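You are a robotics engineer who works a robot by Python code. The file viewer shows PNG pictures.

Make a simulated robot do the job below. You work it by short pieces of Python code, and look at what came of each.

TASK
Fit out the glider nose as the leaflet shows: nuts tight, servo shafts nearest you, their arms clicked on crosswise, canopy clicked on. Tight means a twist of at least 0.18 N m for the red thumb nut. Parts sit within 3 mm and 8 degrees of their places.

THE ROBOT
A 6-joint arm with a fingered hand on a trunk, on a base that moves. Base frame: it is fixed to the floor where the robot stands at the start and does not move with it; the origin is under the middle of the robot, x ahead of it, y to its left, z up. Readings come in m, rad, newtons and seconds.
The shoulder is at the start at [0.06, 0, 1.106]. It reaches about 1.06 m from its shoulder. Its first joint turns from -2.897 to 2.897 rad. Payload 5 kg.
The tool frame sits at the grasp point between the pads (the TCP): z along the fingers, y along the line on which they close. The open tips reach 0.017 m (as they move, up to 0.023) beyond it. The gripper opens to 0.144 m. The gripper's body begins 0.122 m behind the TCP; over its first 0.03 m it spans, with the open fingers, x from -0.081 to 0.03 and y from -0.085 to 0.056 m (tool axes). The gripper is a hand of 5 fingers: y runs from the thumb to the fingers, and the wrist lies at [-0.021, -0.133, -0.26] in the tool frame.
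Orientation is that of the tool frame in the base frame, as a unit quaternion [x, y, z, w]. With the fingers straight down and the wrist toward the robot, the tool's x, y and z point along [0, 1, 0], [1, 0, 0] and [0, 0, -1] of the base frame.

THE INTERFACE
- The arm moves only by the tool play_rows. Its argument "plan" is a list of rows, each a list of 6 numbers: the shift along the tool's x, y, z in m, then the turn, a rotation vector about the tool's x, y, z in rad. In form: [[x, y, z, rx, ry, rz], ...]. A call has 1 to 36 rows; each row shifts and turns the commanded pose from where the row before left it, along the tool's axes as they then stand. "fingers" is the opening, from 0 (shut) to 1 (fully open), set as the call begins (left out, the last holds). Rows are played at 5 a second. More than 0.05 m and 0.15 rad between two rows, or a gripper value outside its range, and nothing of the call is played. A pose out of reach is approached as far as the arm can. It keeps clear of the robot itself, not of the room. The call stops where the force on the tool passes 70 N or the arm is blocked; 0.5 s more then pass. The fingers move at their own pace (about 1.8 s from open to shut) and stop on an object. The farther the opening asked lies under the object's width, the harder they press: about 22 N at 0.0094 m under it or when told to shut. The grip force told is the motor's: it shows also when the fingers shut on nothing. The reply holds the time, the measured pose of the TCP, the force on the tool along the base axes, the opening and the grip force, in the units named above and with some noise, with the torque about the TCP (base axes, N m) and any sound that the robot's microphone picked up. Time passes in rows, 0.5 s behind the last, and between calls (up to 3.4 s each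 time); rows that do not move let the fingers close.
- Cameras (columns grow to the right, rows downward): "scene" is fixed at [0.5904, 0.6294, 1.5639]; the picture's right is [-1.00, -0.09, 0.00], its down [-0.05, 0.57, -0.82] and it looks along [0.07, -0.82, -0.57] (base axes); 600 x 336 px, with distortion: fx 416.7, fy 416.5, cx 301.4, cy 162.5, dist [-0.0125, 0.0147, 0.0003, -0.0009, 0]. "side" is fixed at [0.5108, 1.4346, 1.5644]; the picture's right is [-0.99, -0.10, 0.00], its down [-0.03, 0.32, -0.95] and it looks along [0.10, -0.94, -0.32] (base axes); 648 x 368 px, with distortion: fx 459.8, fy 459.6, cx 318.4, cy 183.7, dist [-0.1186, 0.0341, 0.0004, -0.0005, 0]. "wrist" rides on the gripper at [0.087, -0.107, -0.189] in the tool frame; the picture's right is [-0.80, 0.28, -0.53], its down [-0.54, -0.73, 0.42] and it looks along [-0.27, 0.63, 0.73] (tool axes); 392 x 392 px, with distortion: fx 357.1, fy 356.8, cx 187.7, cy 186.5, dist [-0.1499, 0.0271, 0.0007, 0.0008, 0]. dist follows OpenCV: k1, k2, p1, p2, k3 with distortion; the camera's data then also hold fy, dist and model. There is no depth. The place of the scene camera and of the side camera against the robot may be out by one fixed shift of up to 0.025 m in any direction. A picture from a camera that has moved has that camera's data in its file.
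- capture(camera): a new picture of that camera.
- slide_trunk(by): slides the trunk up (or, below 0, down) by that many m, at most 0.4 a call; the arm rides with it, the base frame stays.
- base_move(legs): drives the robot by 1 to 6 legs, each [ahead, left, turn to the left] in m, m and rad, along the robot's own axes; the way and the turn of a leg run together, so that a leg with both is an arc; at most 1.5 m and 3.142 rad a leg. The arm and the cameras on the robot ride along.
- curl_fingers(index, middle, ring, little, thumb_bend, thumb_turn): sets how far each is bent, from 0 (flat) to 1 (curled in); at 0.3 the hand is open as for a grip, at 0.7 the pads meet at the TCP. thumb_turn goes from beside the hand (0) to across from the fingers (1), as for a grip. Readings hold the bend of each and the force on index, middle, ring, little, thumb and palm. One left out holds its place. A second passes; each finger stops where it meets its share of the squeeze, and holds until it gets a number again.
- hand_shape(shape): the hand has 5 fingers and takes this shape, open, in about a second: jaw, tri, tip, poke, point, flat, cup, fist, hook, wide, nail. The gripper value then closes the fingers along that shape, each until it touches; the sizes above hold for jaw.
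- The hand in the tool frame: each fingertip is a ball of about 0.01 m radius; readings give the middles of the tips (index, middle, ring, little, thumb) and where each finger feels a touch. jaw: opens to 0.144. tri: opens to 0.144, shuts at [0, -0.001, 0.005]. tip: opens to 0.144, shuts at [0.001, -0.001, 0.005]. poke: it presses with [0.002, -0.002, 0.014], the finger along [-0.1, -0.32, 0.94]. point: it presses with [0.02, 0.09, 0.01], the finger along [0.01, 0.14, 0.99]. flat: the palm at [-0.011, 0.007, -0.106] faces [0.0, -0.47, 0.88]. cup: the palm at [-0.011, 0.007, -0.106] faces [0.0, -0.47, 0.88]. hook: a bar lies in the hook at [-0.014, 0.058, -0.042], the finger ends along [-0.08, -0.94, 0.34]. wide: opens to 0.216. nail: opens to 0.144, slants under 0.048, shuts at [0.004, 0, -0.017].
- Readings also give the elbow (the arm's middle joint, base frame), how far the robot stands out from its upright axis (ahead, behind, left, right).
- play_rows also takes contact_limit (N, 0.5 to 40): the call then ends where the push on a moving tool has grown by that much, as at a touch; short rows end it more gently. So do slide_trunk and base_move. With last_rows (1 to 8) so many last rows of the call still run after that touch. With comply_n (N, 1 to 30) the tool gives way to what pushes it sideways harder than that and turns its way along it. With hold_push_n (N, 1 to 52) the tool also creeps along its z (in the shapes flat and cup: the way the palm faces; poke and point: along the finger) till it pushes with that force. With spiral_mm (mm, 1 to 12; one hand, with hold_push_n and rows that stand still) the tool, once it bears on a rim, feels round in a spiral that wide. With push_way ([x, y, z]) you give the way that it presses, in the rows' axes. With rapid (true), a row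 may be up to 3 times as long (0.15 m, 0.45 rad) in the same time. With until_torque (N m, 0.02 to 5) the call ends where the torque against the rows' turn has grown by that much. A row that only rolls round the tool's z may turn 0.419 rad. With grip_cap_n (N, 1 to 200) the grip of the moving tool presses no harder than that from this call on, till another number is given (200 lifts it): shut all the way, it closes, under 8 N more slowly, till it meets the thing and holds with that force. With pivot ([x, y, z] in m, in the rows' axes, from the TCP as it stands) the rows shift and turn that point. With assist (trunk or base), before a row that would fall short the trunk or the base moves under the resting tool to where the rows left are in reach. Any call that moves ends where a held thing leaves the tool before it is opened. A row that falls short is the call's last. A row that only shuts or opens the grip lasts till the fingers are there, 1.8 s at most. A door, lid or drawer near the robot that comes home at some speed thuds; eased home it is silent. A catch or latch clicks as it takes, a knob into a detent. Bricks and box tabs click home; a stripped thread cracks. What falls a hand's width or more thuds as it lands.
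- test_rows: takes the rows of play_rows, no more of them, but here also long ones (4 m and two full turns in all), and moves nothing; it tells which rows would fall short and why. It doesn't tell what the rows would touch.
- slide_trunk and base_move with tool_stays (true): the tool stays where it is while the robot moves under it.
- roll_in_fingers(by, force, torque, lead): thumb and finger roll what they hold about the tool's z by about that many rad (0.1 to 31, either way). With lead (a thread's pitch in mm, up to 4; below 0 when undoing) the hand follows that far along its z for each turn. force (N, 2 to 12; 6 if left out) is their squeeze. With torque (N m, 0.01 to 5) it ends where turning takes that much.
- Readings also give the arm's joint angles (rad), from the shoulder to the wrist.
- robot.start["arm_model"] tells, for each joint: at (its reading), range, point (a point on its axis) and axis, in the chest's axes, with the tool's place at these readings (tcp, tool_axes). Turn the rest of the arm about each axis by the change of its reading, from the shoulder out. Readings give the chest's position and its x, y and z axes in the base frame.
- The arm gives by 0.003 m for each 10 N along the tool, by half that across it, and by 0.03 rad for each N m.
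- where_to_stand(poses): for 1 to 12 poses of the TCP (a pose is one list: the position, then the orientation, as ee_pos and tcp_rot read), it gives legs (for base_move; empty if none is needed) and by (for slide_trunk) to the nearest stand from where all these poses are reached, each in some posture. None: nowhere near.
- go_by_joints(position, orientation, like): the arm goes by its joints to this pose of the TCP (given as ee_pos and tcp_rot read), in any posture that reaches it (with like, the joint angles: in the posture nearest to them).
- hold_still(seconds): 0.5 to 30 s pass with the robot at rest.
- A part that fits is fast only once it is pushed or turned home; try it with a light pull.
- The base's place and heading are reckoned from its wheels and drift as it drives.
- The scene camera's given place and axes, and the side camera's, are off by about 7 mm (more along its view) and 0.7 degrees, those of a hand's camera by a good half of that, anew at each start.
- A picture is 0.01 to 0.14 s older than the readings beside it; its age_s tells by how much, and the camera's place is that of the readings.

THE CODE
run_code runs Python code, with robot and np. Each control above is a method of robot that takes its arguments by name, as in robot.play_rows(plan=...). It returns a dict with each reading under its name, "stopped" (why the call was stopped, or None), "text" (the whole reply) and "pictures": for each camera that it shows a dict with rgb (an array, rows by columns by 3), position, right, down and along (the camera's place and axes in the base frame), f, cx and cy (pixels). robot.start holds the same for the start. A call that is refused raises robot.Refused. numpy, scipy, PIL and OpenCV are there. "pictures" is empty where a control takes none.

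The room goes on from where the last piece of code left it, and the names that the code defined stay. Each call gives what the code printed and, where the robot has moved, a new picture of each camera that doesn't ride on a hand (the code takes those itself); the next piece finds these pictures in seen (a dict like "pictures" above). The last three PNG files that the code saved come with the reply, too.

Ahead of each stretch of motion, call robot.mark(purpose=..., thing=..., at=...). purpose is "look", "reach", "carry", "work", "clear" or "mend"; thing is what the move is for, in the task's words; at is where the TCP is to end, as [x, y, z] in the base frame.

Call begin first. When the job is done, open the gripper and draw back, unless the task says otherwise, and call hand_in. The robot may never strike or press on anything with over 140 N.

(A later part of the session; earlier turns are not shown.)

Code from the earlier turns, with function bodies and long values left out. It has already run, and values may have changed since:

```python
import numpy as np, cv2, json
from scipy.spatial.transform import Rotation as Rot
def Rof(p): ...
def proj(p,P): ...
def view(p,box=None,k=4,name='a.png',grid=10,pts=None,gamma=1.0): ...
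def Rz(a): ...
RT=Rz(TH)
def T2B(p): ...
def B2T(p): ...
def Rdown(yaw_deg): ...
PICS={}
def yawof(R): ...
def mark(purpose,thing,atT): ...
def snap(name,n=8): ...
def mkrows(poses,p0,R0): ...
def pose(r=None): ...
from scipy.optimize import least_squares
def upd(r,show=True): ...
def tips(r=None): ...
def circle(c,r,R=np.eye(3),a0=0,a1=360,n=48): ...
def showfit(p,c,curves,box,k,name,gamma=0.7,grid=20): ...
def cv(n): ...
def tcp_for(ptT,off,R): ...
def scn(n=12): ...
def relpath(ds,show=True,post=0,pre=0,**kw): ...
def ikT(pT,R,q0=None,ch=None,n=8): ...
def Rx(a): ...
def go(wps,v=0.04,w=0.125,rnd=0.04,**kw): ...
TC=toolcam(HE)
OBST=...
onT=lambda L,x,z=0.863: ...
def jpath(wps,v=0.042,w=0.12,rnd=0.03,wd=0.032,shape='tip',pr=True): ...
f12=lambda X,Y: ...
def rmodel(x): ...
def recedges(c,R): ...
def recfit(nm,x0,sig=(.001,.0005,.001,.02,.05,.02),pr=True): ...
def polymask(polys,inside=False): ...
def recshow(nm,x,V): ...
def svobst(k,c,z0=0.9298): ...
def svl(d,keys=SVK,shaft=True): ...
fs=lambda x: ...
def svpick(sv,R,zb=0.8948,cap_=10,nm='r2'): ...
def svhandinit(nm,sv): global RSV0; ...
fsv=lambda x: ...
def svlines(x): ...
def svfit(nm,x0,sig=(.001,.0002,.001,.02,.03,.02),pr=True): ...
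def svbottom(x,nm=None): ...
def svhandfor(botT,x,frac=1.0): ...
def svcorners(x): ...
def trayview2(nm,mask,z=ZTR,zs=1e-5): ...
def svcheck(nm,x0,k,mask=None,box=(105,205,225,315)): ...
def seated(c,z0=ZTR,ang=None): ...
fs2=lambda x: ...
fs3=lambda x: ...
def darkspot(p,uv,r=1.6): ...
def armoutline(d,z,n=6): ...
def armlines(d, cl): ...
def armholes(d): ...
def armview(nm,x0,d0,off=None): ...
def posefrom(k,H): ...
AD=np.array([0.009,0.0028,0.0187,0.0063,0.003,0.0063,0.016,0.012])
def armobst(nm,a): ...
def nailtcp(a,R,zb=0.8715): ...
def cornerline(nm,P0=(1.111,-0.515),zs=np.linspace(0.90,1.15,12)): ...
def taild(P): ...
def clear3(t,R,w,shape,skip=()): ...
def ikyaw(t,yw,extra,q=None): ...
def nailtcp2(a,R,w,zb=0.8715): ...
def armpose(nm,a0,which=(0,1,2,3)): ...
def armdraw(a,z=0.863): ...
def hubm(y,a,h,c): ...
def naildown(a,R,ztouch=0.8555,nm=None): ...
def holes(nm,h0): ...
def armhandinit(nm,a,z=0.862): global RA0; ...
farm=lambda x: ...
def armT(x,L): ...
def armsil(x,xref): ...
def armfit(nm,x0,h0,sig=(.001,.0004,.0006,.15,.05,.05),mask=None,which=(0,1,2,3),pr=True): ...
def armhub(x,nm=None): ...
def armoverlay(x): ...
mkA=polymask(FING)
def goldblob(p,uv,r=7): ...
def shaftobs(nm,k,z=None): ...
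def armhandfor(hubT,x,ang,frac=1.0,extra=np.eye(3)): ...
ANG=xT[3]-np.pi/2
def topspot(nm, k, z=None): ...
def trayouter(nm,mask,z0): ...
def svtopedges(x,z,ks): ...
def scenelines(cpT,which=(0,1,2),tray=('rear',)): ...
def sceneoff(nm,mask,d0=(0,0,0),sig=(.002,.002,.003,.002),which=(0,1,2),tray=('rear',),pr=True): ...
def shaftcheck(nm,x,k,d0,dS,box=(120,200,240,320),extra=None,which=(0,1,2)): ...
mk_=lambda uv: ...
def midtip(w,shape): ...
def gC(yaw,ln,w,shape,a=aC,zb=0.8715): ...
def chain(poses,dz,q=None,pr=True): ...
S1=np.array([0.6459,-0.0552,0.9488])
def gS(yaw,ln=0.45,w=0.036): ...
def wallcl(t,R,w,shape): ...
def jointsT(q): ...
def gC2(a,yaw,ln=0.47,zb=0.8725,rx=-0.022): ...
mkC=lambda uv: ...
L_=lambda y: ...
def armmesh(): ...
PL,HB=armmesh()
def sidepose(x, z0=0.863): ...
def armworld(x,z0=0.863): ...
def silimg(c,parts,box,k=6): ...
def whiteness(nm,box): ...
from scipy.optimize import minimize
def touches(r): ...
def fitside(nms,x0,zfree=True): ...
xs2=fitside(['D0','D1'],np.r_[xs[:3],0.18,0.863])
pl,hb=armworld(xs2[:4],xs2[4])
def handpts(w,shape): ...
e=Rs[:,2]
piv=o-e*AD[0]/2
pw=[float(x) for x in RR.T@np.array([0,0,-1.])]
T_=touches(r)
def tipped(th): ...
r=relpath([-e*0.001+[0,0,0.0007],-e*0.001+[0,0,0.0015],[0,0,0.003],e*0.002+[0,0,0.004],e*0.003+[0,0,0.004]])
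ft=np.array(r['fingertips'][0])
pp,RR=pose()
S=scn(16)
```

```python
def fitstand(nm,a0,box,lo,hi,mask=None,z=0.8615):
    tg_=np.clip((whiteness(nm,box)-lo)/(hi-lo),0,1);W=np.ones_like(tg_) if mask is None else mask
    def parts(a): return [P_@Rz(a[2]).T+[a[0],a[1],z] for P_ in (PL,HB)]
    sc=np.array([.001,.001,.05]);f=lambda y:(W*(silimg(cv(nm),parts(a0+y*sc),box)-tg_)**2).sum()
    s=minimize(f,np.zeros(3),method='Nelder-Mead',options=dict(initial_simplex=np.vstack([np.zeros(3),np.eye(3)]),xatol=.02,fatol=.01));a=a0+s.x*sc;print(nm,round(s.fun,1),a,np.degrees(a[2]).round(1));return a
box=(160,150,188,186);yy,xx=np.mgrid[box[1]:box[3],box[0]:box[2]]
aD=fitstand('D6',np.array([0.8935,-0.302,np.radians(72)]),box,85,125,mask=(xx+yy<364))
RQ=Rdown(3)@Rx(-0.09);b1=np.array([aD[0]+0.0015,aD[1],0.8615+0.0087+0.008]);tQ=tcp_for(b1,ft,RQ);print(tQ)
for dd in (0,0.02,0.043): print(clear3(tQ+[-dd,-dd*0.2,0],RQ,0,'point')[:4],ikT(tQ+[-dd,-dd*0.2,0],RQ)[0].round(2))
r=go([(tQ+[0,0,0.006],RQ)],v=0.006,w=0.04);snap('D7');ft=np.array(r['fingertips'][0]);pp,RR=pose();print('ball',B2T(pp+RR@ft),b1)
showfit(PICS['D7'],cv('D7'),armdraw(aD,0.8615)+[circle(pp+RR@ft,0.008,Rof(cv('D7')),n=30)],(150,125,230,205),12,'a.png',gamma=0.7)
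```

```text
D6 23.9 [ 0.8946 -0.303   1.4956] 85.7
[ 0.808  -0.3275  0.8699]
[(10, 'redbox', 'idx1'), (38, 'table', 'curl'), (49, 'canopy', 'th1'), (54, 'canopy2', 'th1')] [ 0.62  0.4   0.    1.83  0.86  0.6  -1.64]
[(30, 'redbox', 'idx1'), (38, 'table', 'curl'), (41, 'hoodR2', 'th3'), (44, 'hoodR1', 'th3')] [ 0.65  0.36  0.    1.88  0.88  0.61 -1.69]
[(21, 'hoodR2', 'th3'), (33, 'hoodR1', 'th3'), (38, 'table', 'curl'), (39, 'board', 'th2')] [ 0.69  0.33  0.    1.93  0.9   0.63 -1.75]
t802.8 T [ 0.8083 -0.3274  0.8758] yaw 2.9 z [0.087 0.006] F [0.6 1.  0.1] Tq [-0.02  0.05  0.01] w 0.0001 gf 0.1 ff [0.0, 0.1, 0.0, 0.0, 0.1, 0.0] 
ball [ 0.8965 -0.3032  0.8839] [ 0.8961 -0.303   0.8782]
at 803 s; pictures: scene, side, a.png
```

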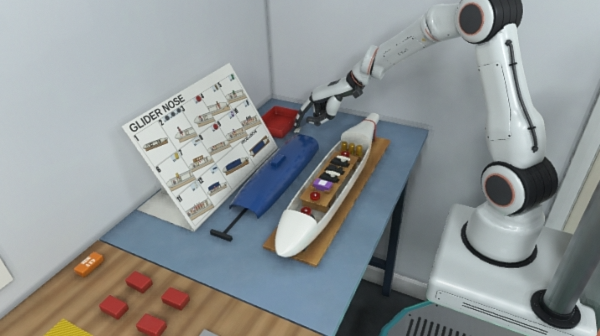

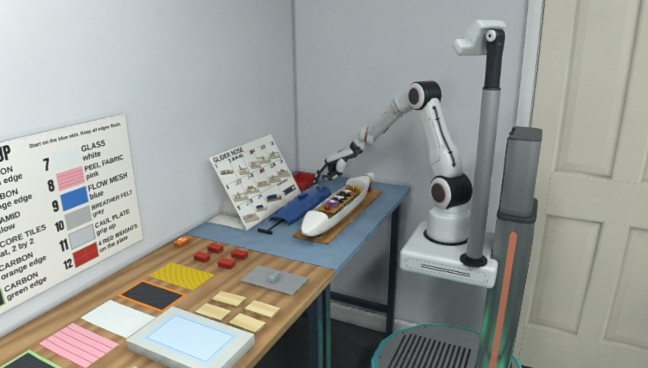

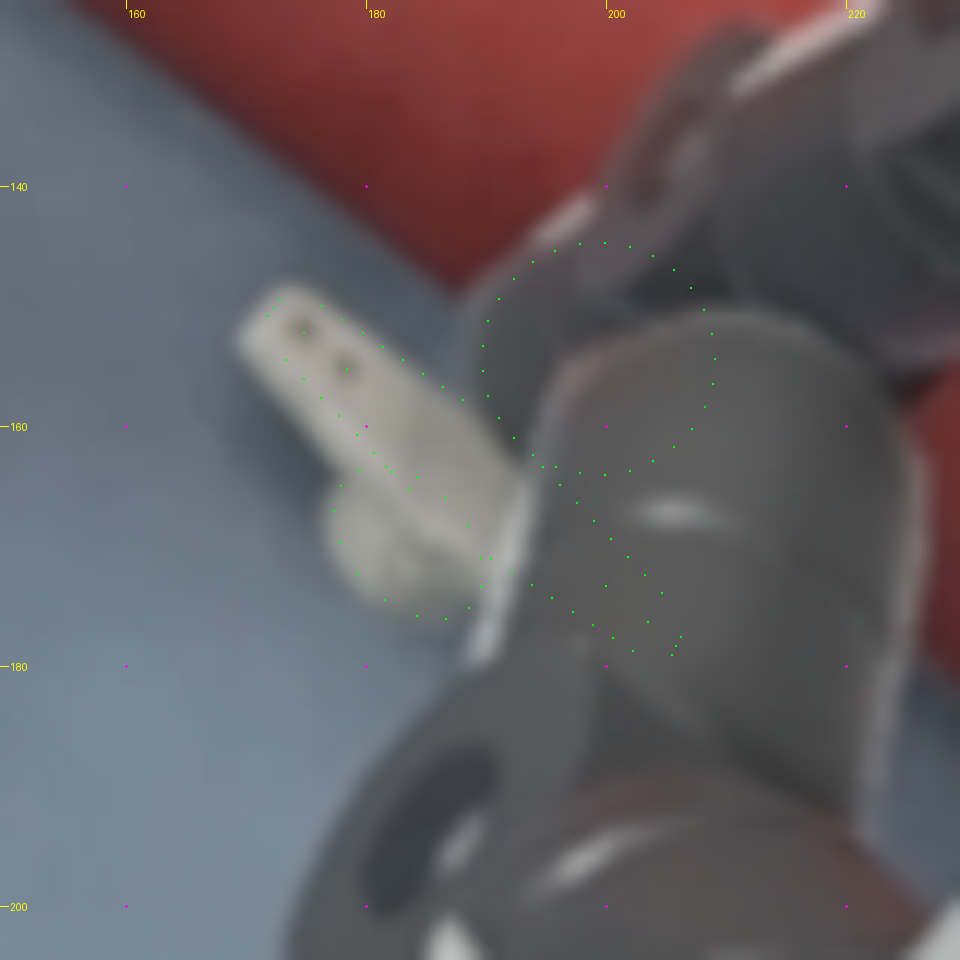

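```python
r=relpath([[0,0,-0.0015]]*2+[[0,0,-0.001]]*6,contact_limit=1.5)
pp,RR=pose();pw=[float(x) for x in RR.T@np.array([0,0,-1.])];ft=np.array(r['fingertips'][0]);print('ball',B2T(pp+RR@ft))
T_=touches(r);print([None if t_ is None else B2T(pp+RR@np.array(t_)) for t_ in T_] if T_ else None)
if T_ and T_[0] is not None:
    r=relpath([[-0.002,-0.0004,0]]*7,hold_push_n=1.5,push_way=pw)
snap('D8');ft=np.array(r['fingertips'][0]);pp,RR=pose();b_=B2T(pp+RR@ft);print('ball',b_)
showfit(PICS['D8'],cv('D8'),armdraw([b_[0]-0.002,b_[1],aD[2]],0.8615)+[circle(pp+RR@ft,0.008,Rof(cv('D8')),n=30)],(150,125,230,205),12,'a.png',gamma=0.7)
```

```text
t805.0 T [ 0.808  -0.3276  0.8694] yaw 2.9 z [0.091 0.006] F [0.2 0.5 1.2] Tq [ 0.03 -0.08  0.02] w 0.1363 gf 0.1 ff [1.2, 0.0, 0.0, 0.1, 0.0, 0.1] STOP:stopped in row 8: the force on the tool changed by as much as was asked; the commanded pose now lies on the row's line, as far along as the tool got
    ['touch: [[0.019, 0.0882, 0.0081], -, -, -, -]', "stopped in row 8: the force on the tool changed by as much as was asked; the commanded pose now lies on the row's line, as far along as the tool got"]
ball [ 0.895  -0.3041  0.8771]
[array([ 0.8955, -0.3042,  0.8694]), None, None, None, None]
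t806.7 T [ 0.7931 -0.3308  0.8693] yaw 2.8 z [0.091 0.006] F [0.6 0.3 1.4] Tq [ 0.08 -0.12  0.01] w 0.1363 gf 0.0 ff [1.5, 0.0, 0.0, 0.1, 0.0, 0.0] 
    ['touch: [[0.0197, 0.0878, 0.0081], -, -, -, -]']
ball [ 0.8802 -0.3074  0.8772]
at 807 s; pictures: scene, side, a.png
```

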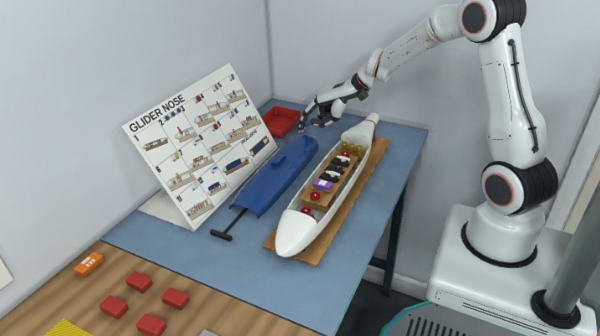

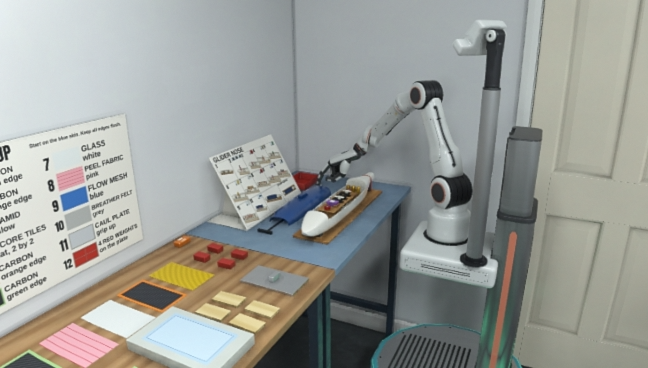

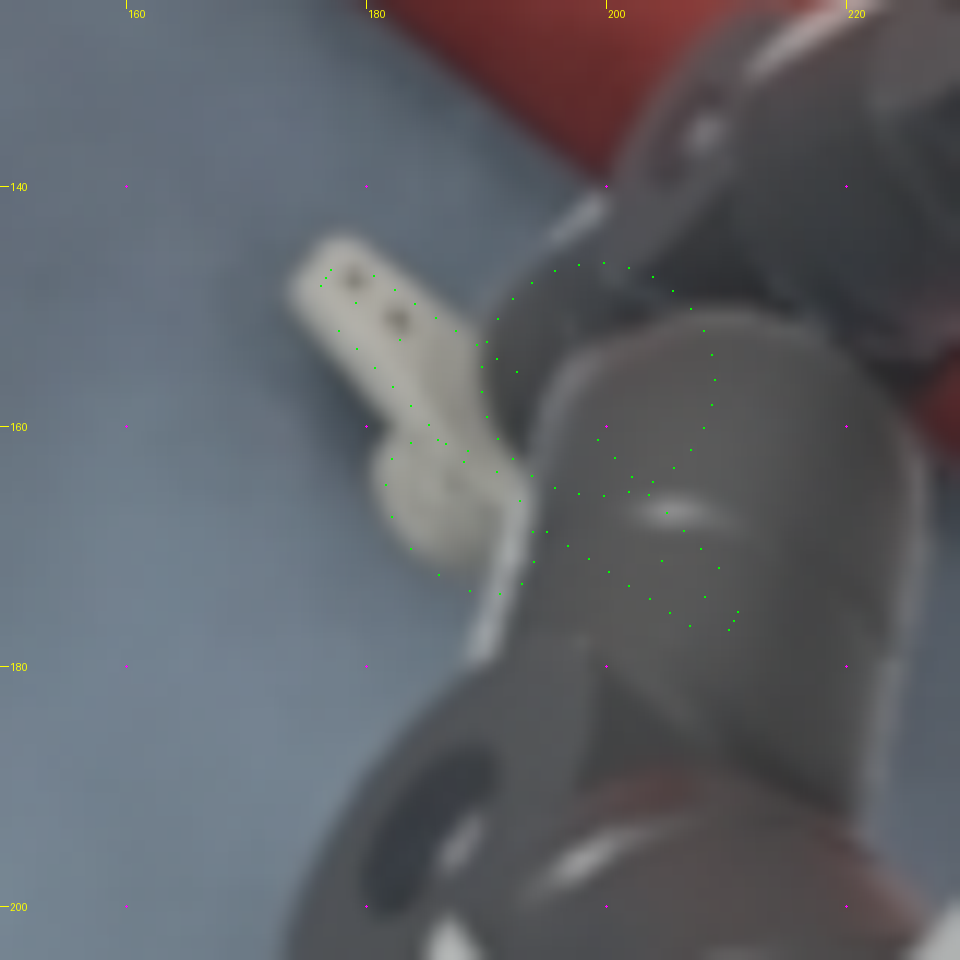

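```python
p0=B2T(pose()[0]);print(clear3(p0+[-0.032,-0.006,0],pose()[1],0,'point')[:3])
mark('mend','servo arm',p0+[-0.032,-0.006,0])
r=relpath([[-0.002,-0.0004,0]]+[[-0.0035,-0.00065,0]]*8+[[-0.002,-0.0004,0]],hold_push_n=1.5,push_way=pw)
ft=np.array(r['fingertips'][0]);pp,RR=pose();b_=B2T(pp+RR@ft);print('ball',b_)
r=relpath([[0,0,0.002],[0,0,0.005],[0.002,0,0.010],[0.004,0,0.012]])
snap('D9');
showfit(PICS['D9'],cv('D9'),armdraw([b_[0]-0.0005,b_[1]+0.001,aD[2]],0.8615),(130,135,230,225),10,'a.png',gamma=0.7)
```

```text
[(18, 'hoodR2', 'th3'), (31, 'hoodR1', 'th3'), (36, 'board', 'th2')]
t809.1 T [ 0.7613 -0.3373  0.8699] yaw 2.9 z [0.091 0.006] F [-0.3  0.1  1. ] Tq [ 0.02 -0.12  0.03] w 0.1363 gf 0.1 ff [1.1, 0.0, 0.1, 0.0, 0.0, 0.0] 
    ['touch: [[0.0203, 0.0877, 0.0097], -, -, -, -]']
ball [ 0.8479 -0.3125  0.8775]
t810.4 T [ 0.7681 -0.3378  0.8975] yaw 2.9 z [0.087 0.005] F [-0.  -0.2 -0.4] Tq [0.03 0.01 0.02] w 0.0 gf 0.1 ff [0.0, 0.1, 0.1, 0.1, 0.0, 0.0]
at 810 s; pictures: scene, side, a.png
```

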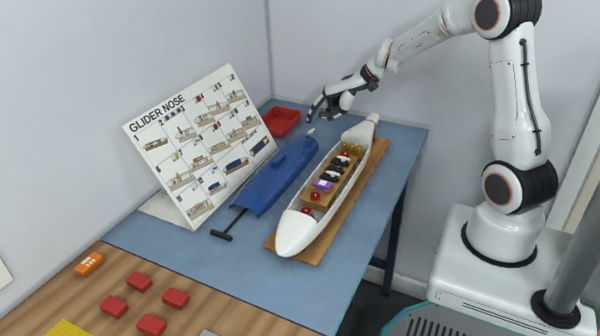

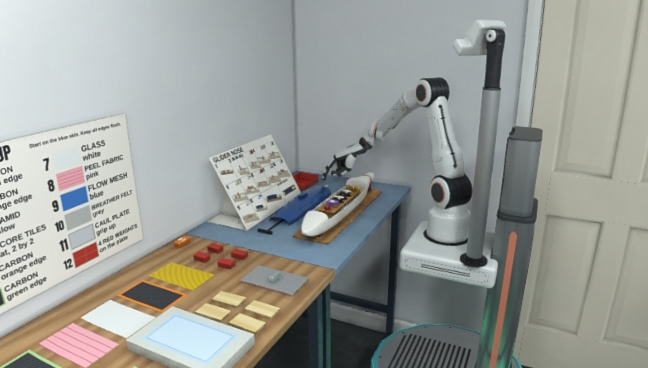

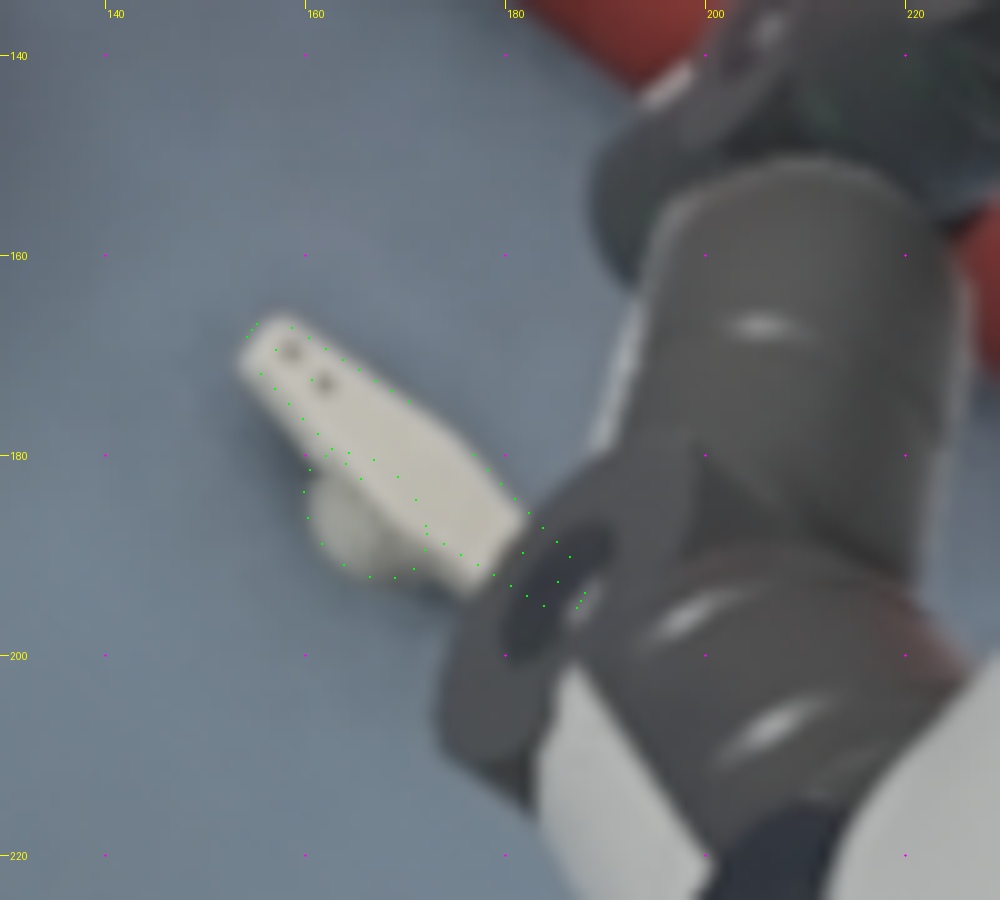

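```python
box=(150,163,182,196);yy,xx=np.mgrid[box[1]:box[3],box[0]:box[2]]
aD=fitstand('D9',np.array([0.8475,-0.312,np.radians(84)]),box,120,170,mask=(xx+yy<366))
RD=Rdown(np.degrees(aD[2])-90)@Rx(-0.03);tD=nailtcp(aD,RD);print(tD,clear3(tD,RD,0.024,'nail')[:3])
top_=tD+[-0.012,0,0.078]
wps=[([0.785,-0.333,0.92],None),(top_,RD)]
jpath(wps,v=0.025,w=0.08,rnd=0.02,wd=0,shape='point',pr=False);print(clear3(top_,RD,0.144,'tip')[:3])
mark('reach','servo arm',tD)
r=go(wps,v=0.025,w=0.08,rnd=0.02)
r=upd(robot.hand_shape(shape='nail'))
snap('D10');showfit(PICS['D10'],cv('D10'),armdraw(aD,0.8615),(90,190,220,320),7,'a.png',gamma=0.7)
```

```text
D9 68.4 [ 0.8472 -0.3218  1.4896] 85.3
[ 0.8479 -0.3253  0.8547] [(4, 'redbox', 'idx2'), (23, 'table', 'curl'), (56, 'board', 'th1')]
max dq 0.20 min q2 0.29 [(28, 'redbox', 'idx1'), (45, 'hoodR1', 'th3'), (47, 'hoodR2', 'th3'), (58, 'wallR', 'wrist'), (64, 'canopy', 'idx1')] (True, 'every row is in reach\n')
[(22, 'redbox', 'idx1'), (46, 'hoodR1', 'th1'), (48, 'hoodR2', 'th1')]
t811.9 T [ 0.8358 -0.3258  0.9324] yaw -4.5 z [ 0.029 -0.002] F [1.2 0.3 1.2] Tq [-0.01  0.03  0.02] w 0.0 gf 0.0 ff [0.1, 0.0, 0.0, 0.0, 0.0, 0.1] 
t812.8 T [ 0.8354 -0.326   0.9322] yaw -4.5 z [ 0.031 -0.001] F [0.1 0.  1.1] Tq [0.02 0.01 0.01] w 0.1388 gf 0.0 ff [0.0, 0.1, 0.1, 0.1, 0.1, 0.0]
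at 813 s; pictures: scene, side, a.png
```

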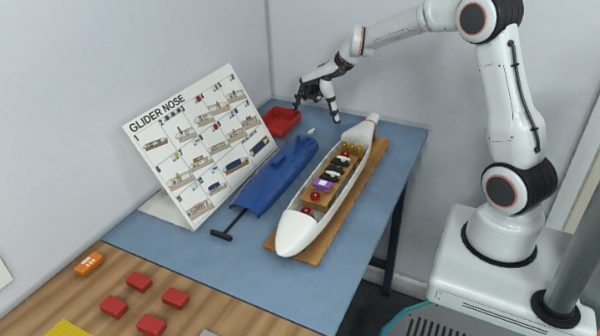

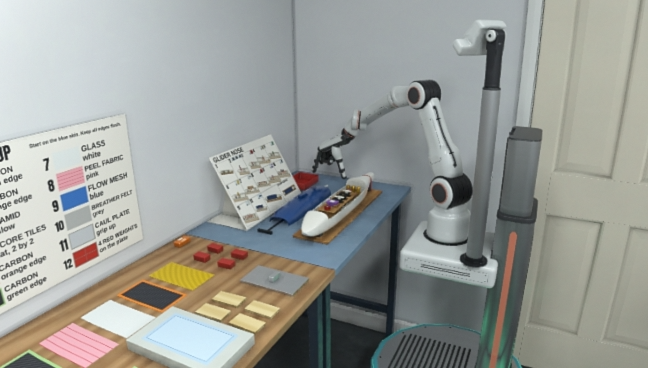

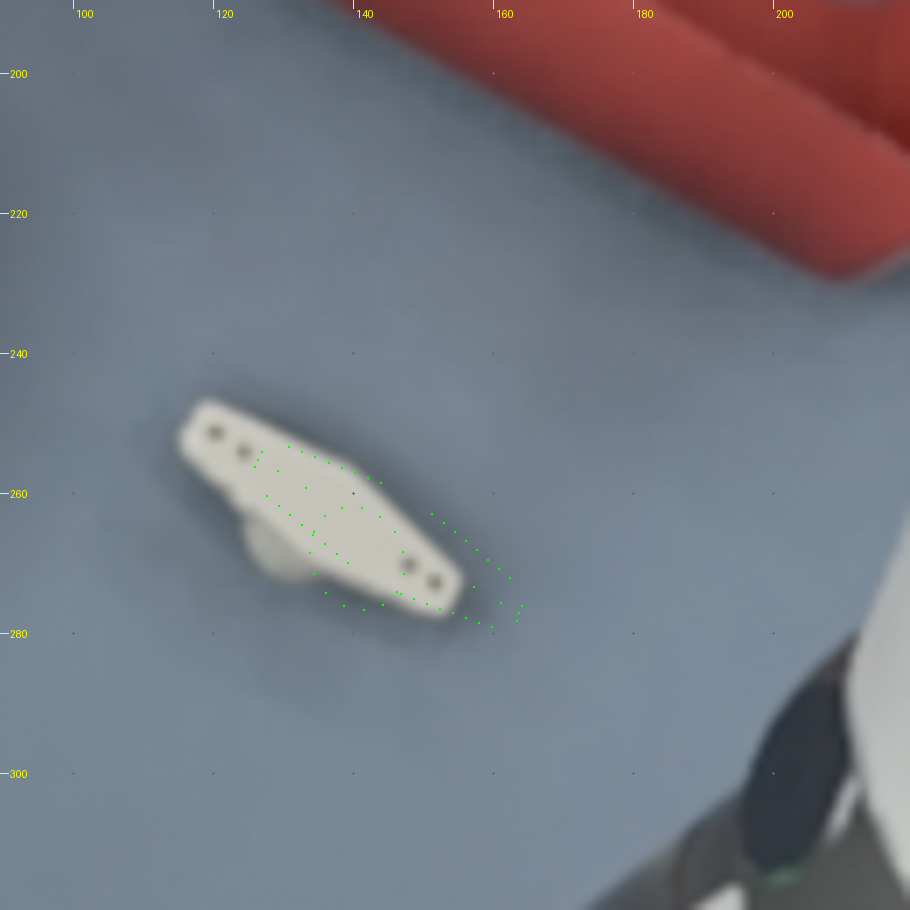

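```python
aD=armpose('D10',np.array([0.8478,-0.3125,np.radians(84)]))
RD=Rdown(np.degrees(aD[2])-90)@Rx(-0.03);tD=nailtcp(aD,RD);print(tD,clear3(tD,RD,0.024,'nail')[:3])
mark('reach','servo arm',tD);p0=B2T(pose()[0])
pts=[p0+(tD+[-0.004,0,0.026]-p0)*s_ for s_ in (0.03,0.08,0.16,0.28,0.45,0.65,0.83,0.95,1.0)]
for i,p_ in enumerate(pts): print(clear3(p_,RD,max(0.022,0.139-0.016*(i+0.5)),'tip' if i<5 else 'nail')[:1],end=' ')
pp,RR=pose();rows=mkrows([(T2B(p_),Rot.from_rotvec(Rot.from_matrix(RD@RR.T).as_rotvec()*min(1,(i+1)/6)).as_matrix()@RR) for i,p_ in enumerate(pts)],pp,RR)
r=upd(robot.play_rows(plan=rows,fingers=0.022/0.144));tips();snap('D11')
aD1=armpose('D11',aD,which=(2,3));showfit(PICS['D11'],cv('D11'),armdraw(aD),(110,190,240,320),7,'a.png',gamma=0.7)
```

```text
D10 arm [ 0.8462 -0.3126  1.4186] 81.3 res 0.16
[ 0.8467 -0.3161  0.8547] [(5, 'redbox', 'idx2'), (23, 'table', 'curl'), (52, 'canopy', 'th3')]
[(20, 'redbox', 'idx1')] [(20, 'redbox', 'idx1')] [(21, 'redbox', 'idx1')] [(22, 'redbox', 'idx1')] [(25, 'redbox', 'idx1')] [(28, 'redbox', 'idx1')] [(25, 'redbox', 'idx1')] [(26, 'redbox', 'idx2')] [(24, 'redbox', 'idx2')] t815.1 T [ 0.8419 -0.3137  0.8829] yaw -8.9 z [ 0.029 -0.004] F [ 0.1  0.4 -1.2] Tq [0.05 0.02 0.01] w 0.0244 gf 1.2 ff [0.0, 0.0, 0.0, 0.1, 0.0, 0.1] 
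tips [0.0034, 0.0224, -0.0164] [0.0035, -0.0242, -0.0167] mid [-0.0115, -0.0047, -0.0663]
D11 arm [ 0.8484 -0.3161  1.1838] 67.8 res 0.0
at 815 s; pictures: scene, side, a.png
```

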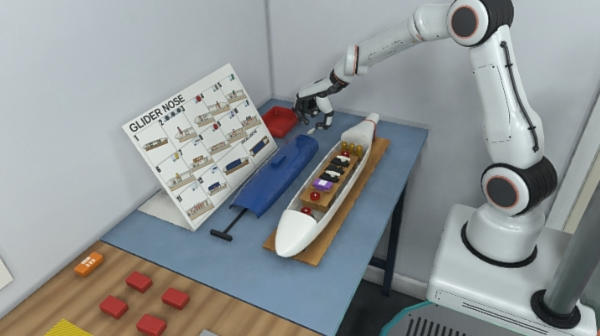

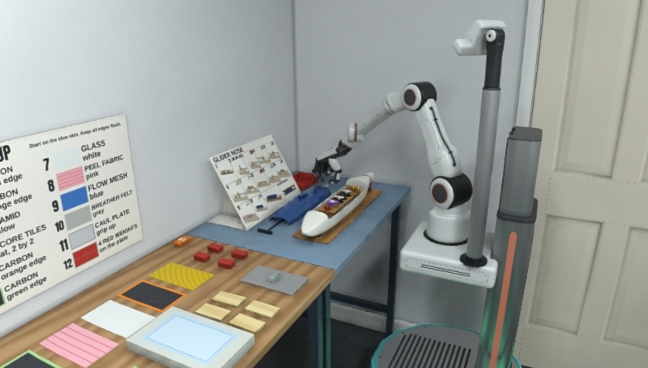

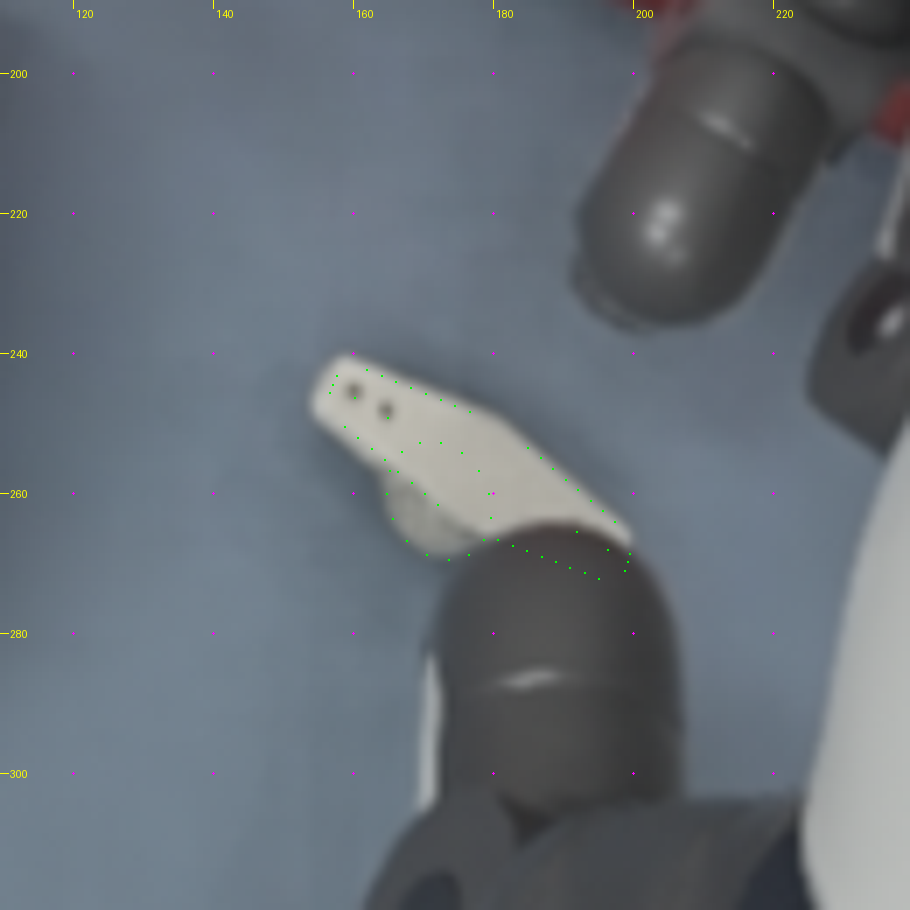

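```python
c=cv('D11');q=proj(c,onT(armholes(AD),aD));print(q);k_=list(np.argsort(q[:,0])[:2]);h=holes('D11',q[k_])
s=least_squares(lambda x:np.r_[(proj(c,onT(armholes(AD),x))[k_]-h).ravel()/0.15,(x[2]-aD[2])/0.005],aD,x_scale=[.001,.001,.01]);aD1=s.x;print(aD1)
r=naildown(aD1,RD,nm='D12')
aD2=armpose('D12',aD1);showfit(PICS['D12'],cv('D12'),armdraw(aD2),(130,190,260,310),7,'a.png',gamma=0.8)
```

```text
[[160.2792 246.3616]
 [164.9242 249.181 ]
 [191.9344 265.4709]
 [196.2899 268.081 ]]
[ 0.8468 -0.3123  1.4187]
err [-0.0017  0.0028 -0.0096]
t818.3 T [ 0.8482 -0.3149  0.855 ] yaw -8.9 z [ 0.03  -0.004] F [-0.4  0.1  1.4] Tq [-0.04  0.01  0.  ] w 0.0217 gf 0.0 ff [1.3, 0.0, 0.1, 0.0, 0.8, 0.1] STOP:stopped in row 8: the force on the tool changed by as much as was asked; the commanded pose now lies on the row's line, as far along as the tool got
    ['touch: [[0.0093, 0.0155, -0.0048], -, -, -, [0.0027, -0.0233, -0.0056]]', "stopped in row 8: the force on the tool changed by as much as was asked; the commanded pose now lies on the row's line, as far along as the tool got"]
tips [0.0033, 0.0212, -0.016] [0.0029, -0.0216, -0.0168] mid [-0.012, -0.0059, -0.067]
mid of tips [ 0.8479 -0.3118  0.8714] target [ 0.8468 -0.3123]
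D12 arm [ 0.847  -0.3125  1.4145] 81.0 res 0.12
at 818 s; pictures: scene, side, a.png
```

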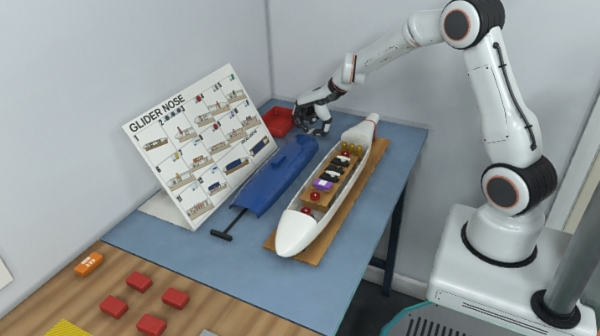

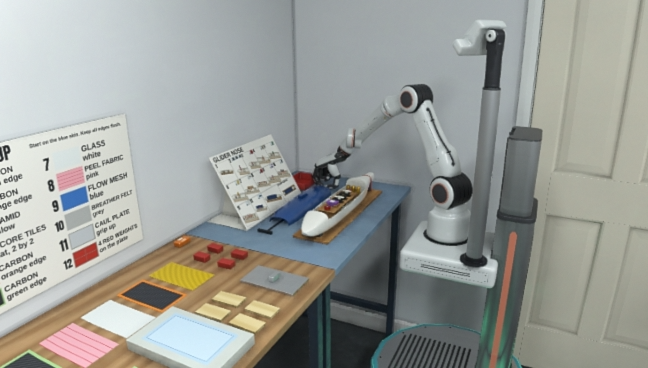

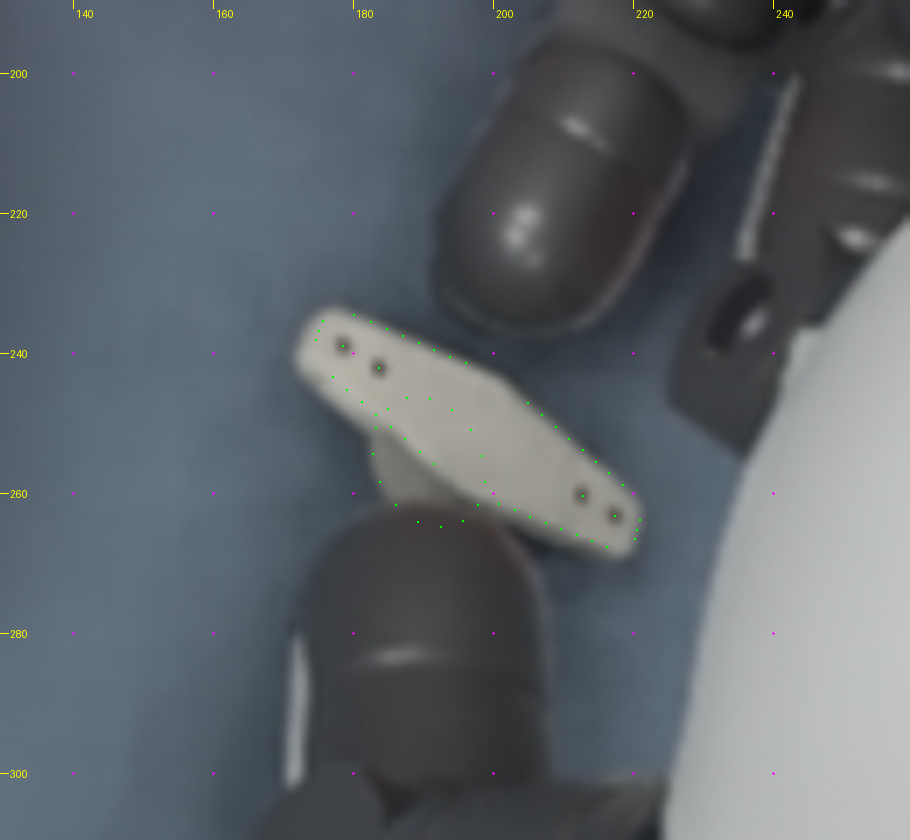

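```python
r=upd(robot.play_rows(plan=[[0.]*6]*6,hold_push_n=3,fingers=0,grip_cap_n=5));tips();snap('D13')
aD3=armpose('D13',aD2,which=(0,1,3));x0=armhandinit('D13',aD3);print(x0)
mark('carry','servo arm',[S1[0],S1[1],0.94])
r=relpath([[0,0,0.002],[0,0,0.003],[-0.001,0,0.004],[-0.002,0,0.004]]);tips();snap('D14')
h0=proj(TC,armT(x0,armholes(AD)));print(h0);print(holes('D14',h0[[0,1,3]]))
showfit(PICS['D14'],TC,armoverlay(x0),(130,190,260,310),7,'a.png',gamma=0.8)
```

```text
t820.0 T [ 0.8478 -0.3146  0.8547] yaw -8.9 z [ 0.03  -0.005] F [0.3 0.  2.4] Tq [-0.    0.04  0.01] w 0.0091 gf 3.0 ff [3.8, 0.1, 0.0, 0.0, 2.9, 0.0] 
    ['mean force: [0.16, -0.16, 2.43]', 'touch: [[0.005, 0.0067, -0.0134], -, -, -, [0.0023, -0.0092, -0.0145]]']
tips [0.0054, 0.0133, -0.0157] [0.0034, -0.0164, -0.0181] mid [-0.012, -0.0046, -0.0775]
D13 arm [ 0.8465 -0.3124  1.4286] 81.9 res 0.11
[ 0.0019 -0.0012 -0.0161  0.      0.      0.    ]
t821.1 T [ 0.844  -0.3145  0.8658] yaw -8.9 z [ 0.029 -0.006] F [-0.1  0.3 -0.5] Tq [-0.03 -0.01  0.  ] w 0.0083 gf 3.4 ff [2.4, 0.0, 0.0, 0.0, 2.3, 0.0] 
    ['touch: [[0.0029, 0.006, -0.0137], -, -, -, [0.0032, -0.0072, -0.0156]]']
tips [0.0038, 0.014, -0.0159] [0.0034, -0.0164, -0.0181] mid [-0.0117, -0.0052, -0.0765]
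[[178.2675 239.9177]
 [183.3228 243.0062]
 [212.533  260.7568]
 [217.2122 263.5852]]
[[178.5759 239.0328]
 [183.5484 242.3306]
 [217.1516 263.7739]]
at 821 s; pictures: scene, side, a.png
```

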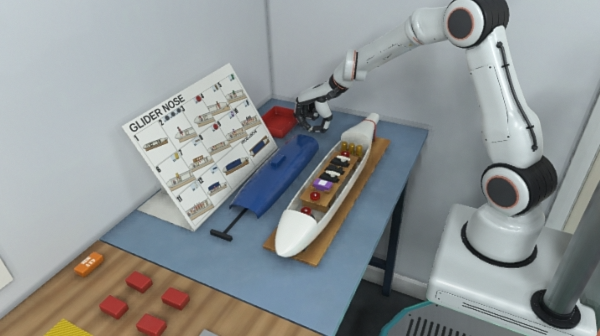

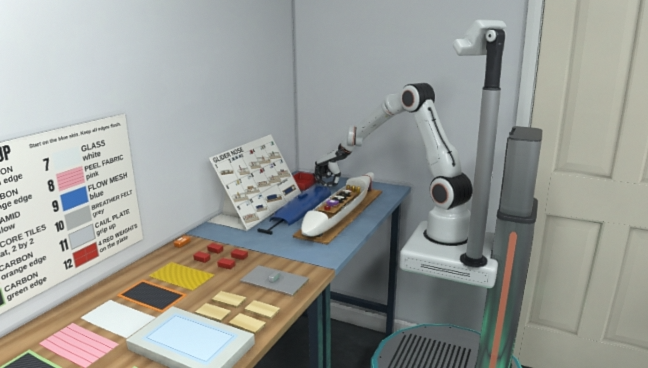

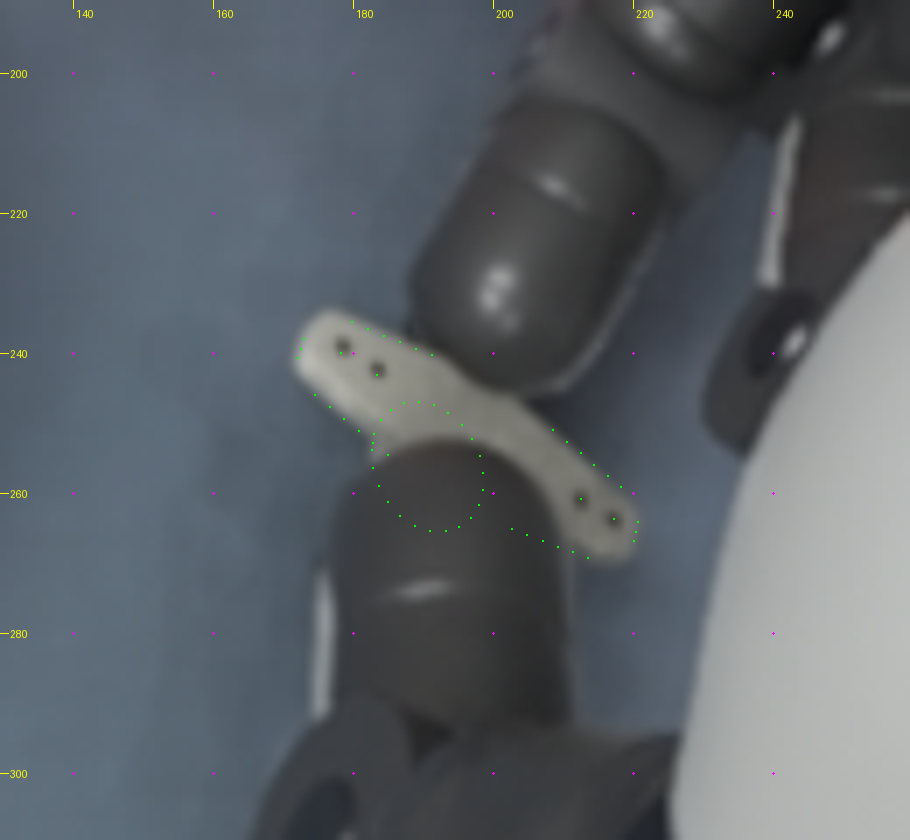

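```python
xD,hD=armfit('D14',x0,h0,sig=(.001,.0004,.001,.1,.05,.05),mask=mkA,which=(0,1,2,3));print(armhub(xD,'D14'))
OBST['A2']=(np.array([0.6472,-0.017,0.945]),np.array([0.019,0.0063,0.0078]),0);OBST['A0']=(np.array([0.6466,-0.0935,0.945]),np.array([0.019,0.0063,0.0078]),0)
for ex in (0.03,0,-0.03,-0.06,-0.09,-0.12):
    tS,RS=armhandfor(S1,xD,ANG,frac=0.5,extra=Rx(-ex))
    print(ex,tS,round(yawof(RS),1),B2T(RS[:,2]).round(3),[[c_ for c_ in clear3(tS-[0,0,dz],RS,0.008,'nail') if c_[1] in('A0','A2')] for dz in (0,0.0045)])
view(PICS['B8'],(150,150,270,330),6,'a.png',grid=20,gamma=0.6)
S=scn(16);view(S,(285,70,365,150),10,'b.png',grid=10,gamma=0.7)
```

```text
D14 arm [ 0.0021 -0.0012 -0.0164  0.072  -0.003  -0.0257] sd [0.0002 0.0003 0.0005 0.0304 0.0076 0.006 ] n 21
(array([ 0.842 , -0.312 ,  0.8735]), array([ 0.0712, -0.0131,  0.9974]), np.float64(80.37386522140119))
0.03 [ 0.6438 -0.0581  0.9413] -89.0 [-0.001 -0.096 -0.995] [[(-3, 'A2', 'th1'), (5, 'A0', 'idx1')], [(-7, 'A2', 'th1'), (2, 'A0', 'idx1')]]
0 [ 0.6438 -0.0578  0.9412] -89.0 [-0.001 -0.066 -0.998] [[(-2, 'A2', 'th1'), (4, 'A0', 'idx1')], [(-6, 'A2', 'th1'), (1, 'A0', 'idx1')]]
-0.03 [ 0.6438 -0.0576  0.9411] -89.0 [-0.001 -0.036 -0.999] [[(-1, 'A2', 'th1'), (3, 'A0', 'idx1')], [(-5, 'A2', 'th1'), (0, 'A0', 'idx1')]]
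-0.06 [ 0.6438 -0.0574  0.941 ] -89.0 [-0.001 -0.006 -1.   ] [[(0, 'A2', 'th1'), (3, 'A0', 'idx1')], [(-4, 'A2', 'th1'), (-1, 'A0', 'idx1')]]
-0.09 [ 0.6438 -0.0571  0.941 ] -89.0 [-0.001  0.024 -1.   ] [[(1, 'A2', 'th1'), (2, 'A0', 'idx1')], [(-4, 'A2', 'th1'), (-2, 'A0', 'idx1')]]
-0.12 [ 0.6438 -0.0569  0.9409] -89.0 [-0.001  0.054 -0.999] [[(1, 'A0', 'idx1'), (2, 'A2', 'th1')], [(-3, 'A0', 'idx1'), (-3, 'A2', 'th1')]]
at 821 s; pictures: a.png, b.png
```

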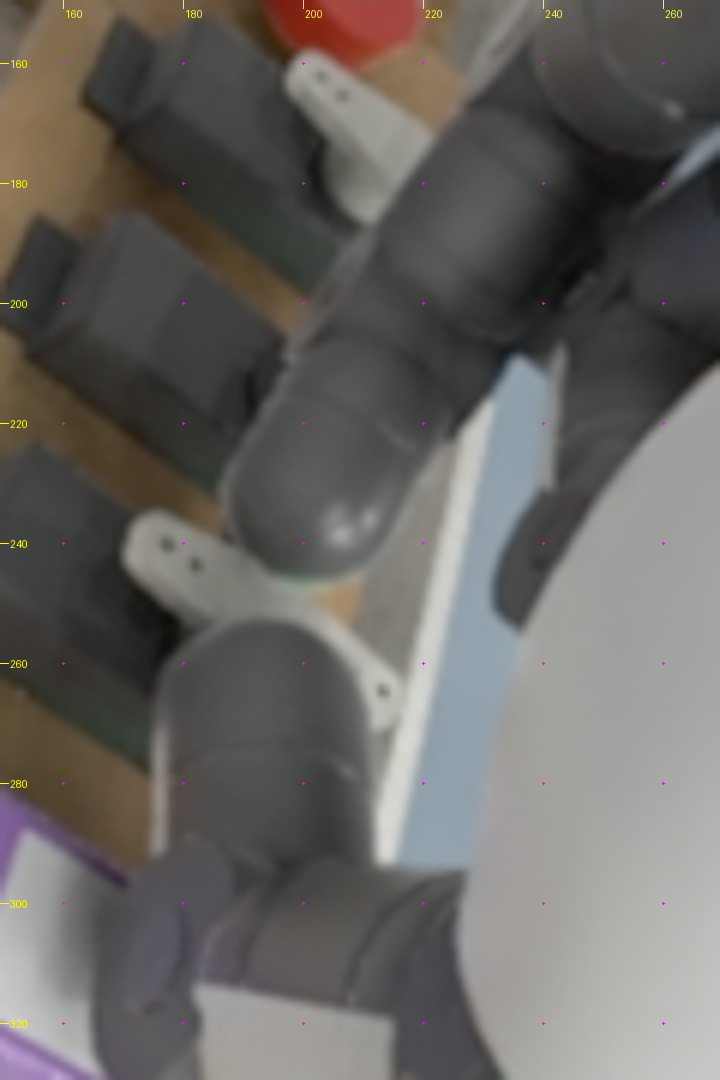

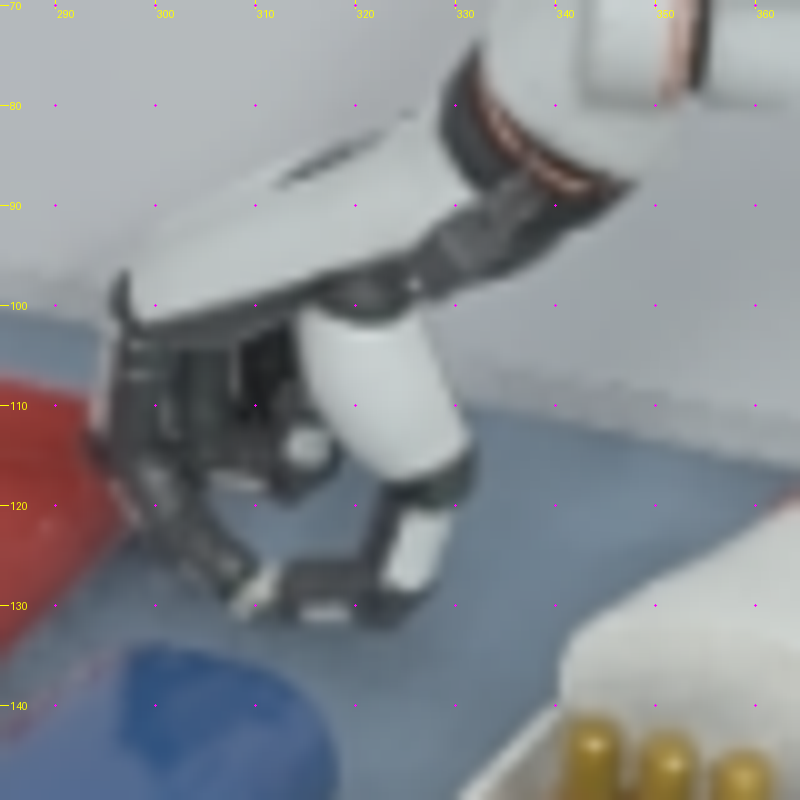

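```python
xD[3]=0.05
tS,RS=armhandfor(S1+[0.001,0.0005,0],xD,ANG,extra=Rx(0.10));print(tS,yawof(RS),B2T(RS[:,2]))
p0=B2T(pose()[0])
wps=[(p0+[-0.012,0.003,0.05],Rdown(-14)@Rx(-0.03)),([0.77,-0.26,0.965],Rdown(-36)@Rx(-0.02)),([0.70,-0.14,0.982],Rdown(-68)),(tS+[-0.008,-0.012,0.032],RS),(tS+[-0.017,-0.002,0.013],RS)]
jpath(wps,v=0.032,w=0.11,rnd=0.03,wd=0.008,shape='nail')
```

```text
[ 0.6447 -0.0565  0.941 ] -89.02420269450141 [-0.0026  0.0195 -0.9998]
[ 0.8399 -0.3135  0.8827] -11 [ 0.5   0.39  1.78  0.45  0.43 -0.89] 0.11 [(32, 'redbox', 'idx2'), (50, 'table', 'curl')]
[ 0.8308 -0.3093  0.9095] -14 [ 0.48  0.32  1.8   0.3   0.44 -0.68] 0.21 [(53, 'canopy', 'th1'), (56, 'redbox', 'idx1')]
[ 0.8163 -0.2985  0.9282] -20 [ 0.45  0.25  1.86  0.09  0.43 -0.38] 0.3 [(54, 'canopy', 'th1'), (56, 'hoodR1', 'th2')]
[ 0.7992 -0.2843  0.9418] -26 [ 0.41  0.17  1.92 -0.17  0.44 -0.03] 0.35 [(45, 'hoodR1', 'th1'), (56, 'canopy', 'th1')]
[ 0.7818 -0.2696  0.9555] -32 [ 0.36  0.1   1.97 -0.41  0.49  0.29] 0.32 [(35, 'hoodR1', 'th1'), (57, 'hullF', 'th1')]
[ 0.7663 -0.252   0.9649] -38 [ 0.31  0.04  2.02 -0.61  0.58  0.55] 0.26 [(31, 'hoodR1', 'th1'), (53, 'hullF', 'th1')]
[ 0.7524 -0.2298  0.9693] -44 [ 0.23 -0.01  2.05 -0.78  0.68  0.78] 0.23 [(32, 'hoodR1', 'th1'), (53, 'slug1', 'th1')]
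[ 0.7391 -0.2071  0.9725] -50 [ 0.15 -0.04  2.08 -0.89  0.81  0.95] 0.17 [(37, 'hoodR1', 'th1'), (52, 'slug1', 'th1')]
[ 0.7256 -0.1839  0.9758] -56 [ 0.07 -0.06  2.09 -0.97  0.94  1.09] 0.14 [(40, 'hoodR1', 'idx1'), (53, 'slug1', 'th1')]
[ 0.7124 -0.1613  0.979 ] -62 [-0.   -0.07  2.09 -1.03  1.08  1.2 ] 0.14 [(47, 'hoodR1', 'idx1'), (51, 'A0', 'th1')]
[ 0.6975 -0.1387  0.9806] -69 [-0.08 -0.07  2.09 -1.07  1.22  1.29] 0.14 [(45, 'A0', 'th1'), (51, 'S0', 'th1')]
[ 0.6799 -0.1173  0.9791] -75 [-0.15 -0.08  2.1  -1.09  1.35  1.38] 0.13 [(37, 'A0', 'th1'), (45, 'S0', 'th1')]
[ 0.6617 -0.0967  0.9766] -81 [-0.21 -0.08  2.1  -1.1   1.46  1.46] 0.12 [(31, 'A0', 'idx1'), (38, 'S0s', 'th1')]
[ 0.6438 -0.0765  0.9717] -86 [-0.27 -0.07  2.11 -1.1   1.56  1.54] 0.1 [(25, 'A0', 'idx1'), (28, 'S0s', 'idx1')]
[ 0.632  -0.0632  0.963 ] -89 [-0.3  -0.07  2.12 -1.09  1.59  1.61] 0.06 [(18, 'A0', 'idx1'), (23, 'A2', 'th1')]
[ 0.6277 -0.0585  0.954 ] -89 [-0.32 -0.06  2.14 -1.08  1.58  1.64] 0.03 [(12, 'A0', 'idx1'), (14, 'A2', 'th1')]
max dq 0.35 min q2 -0.08 [(12, 'A0', 'idx1'), (14, 'A2', 'th1'), (17, 'S1s', 'th1'), (19, 'S0s', 'idx1'), (19, 'S1', 'idx1')] (True, 'every row is in reach\n')
at 821 s; pictures: scene, side
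```

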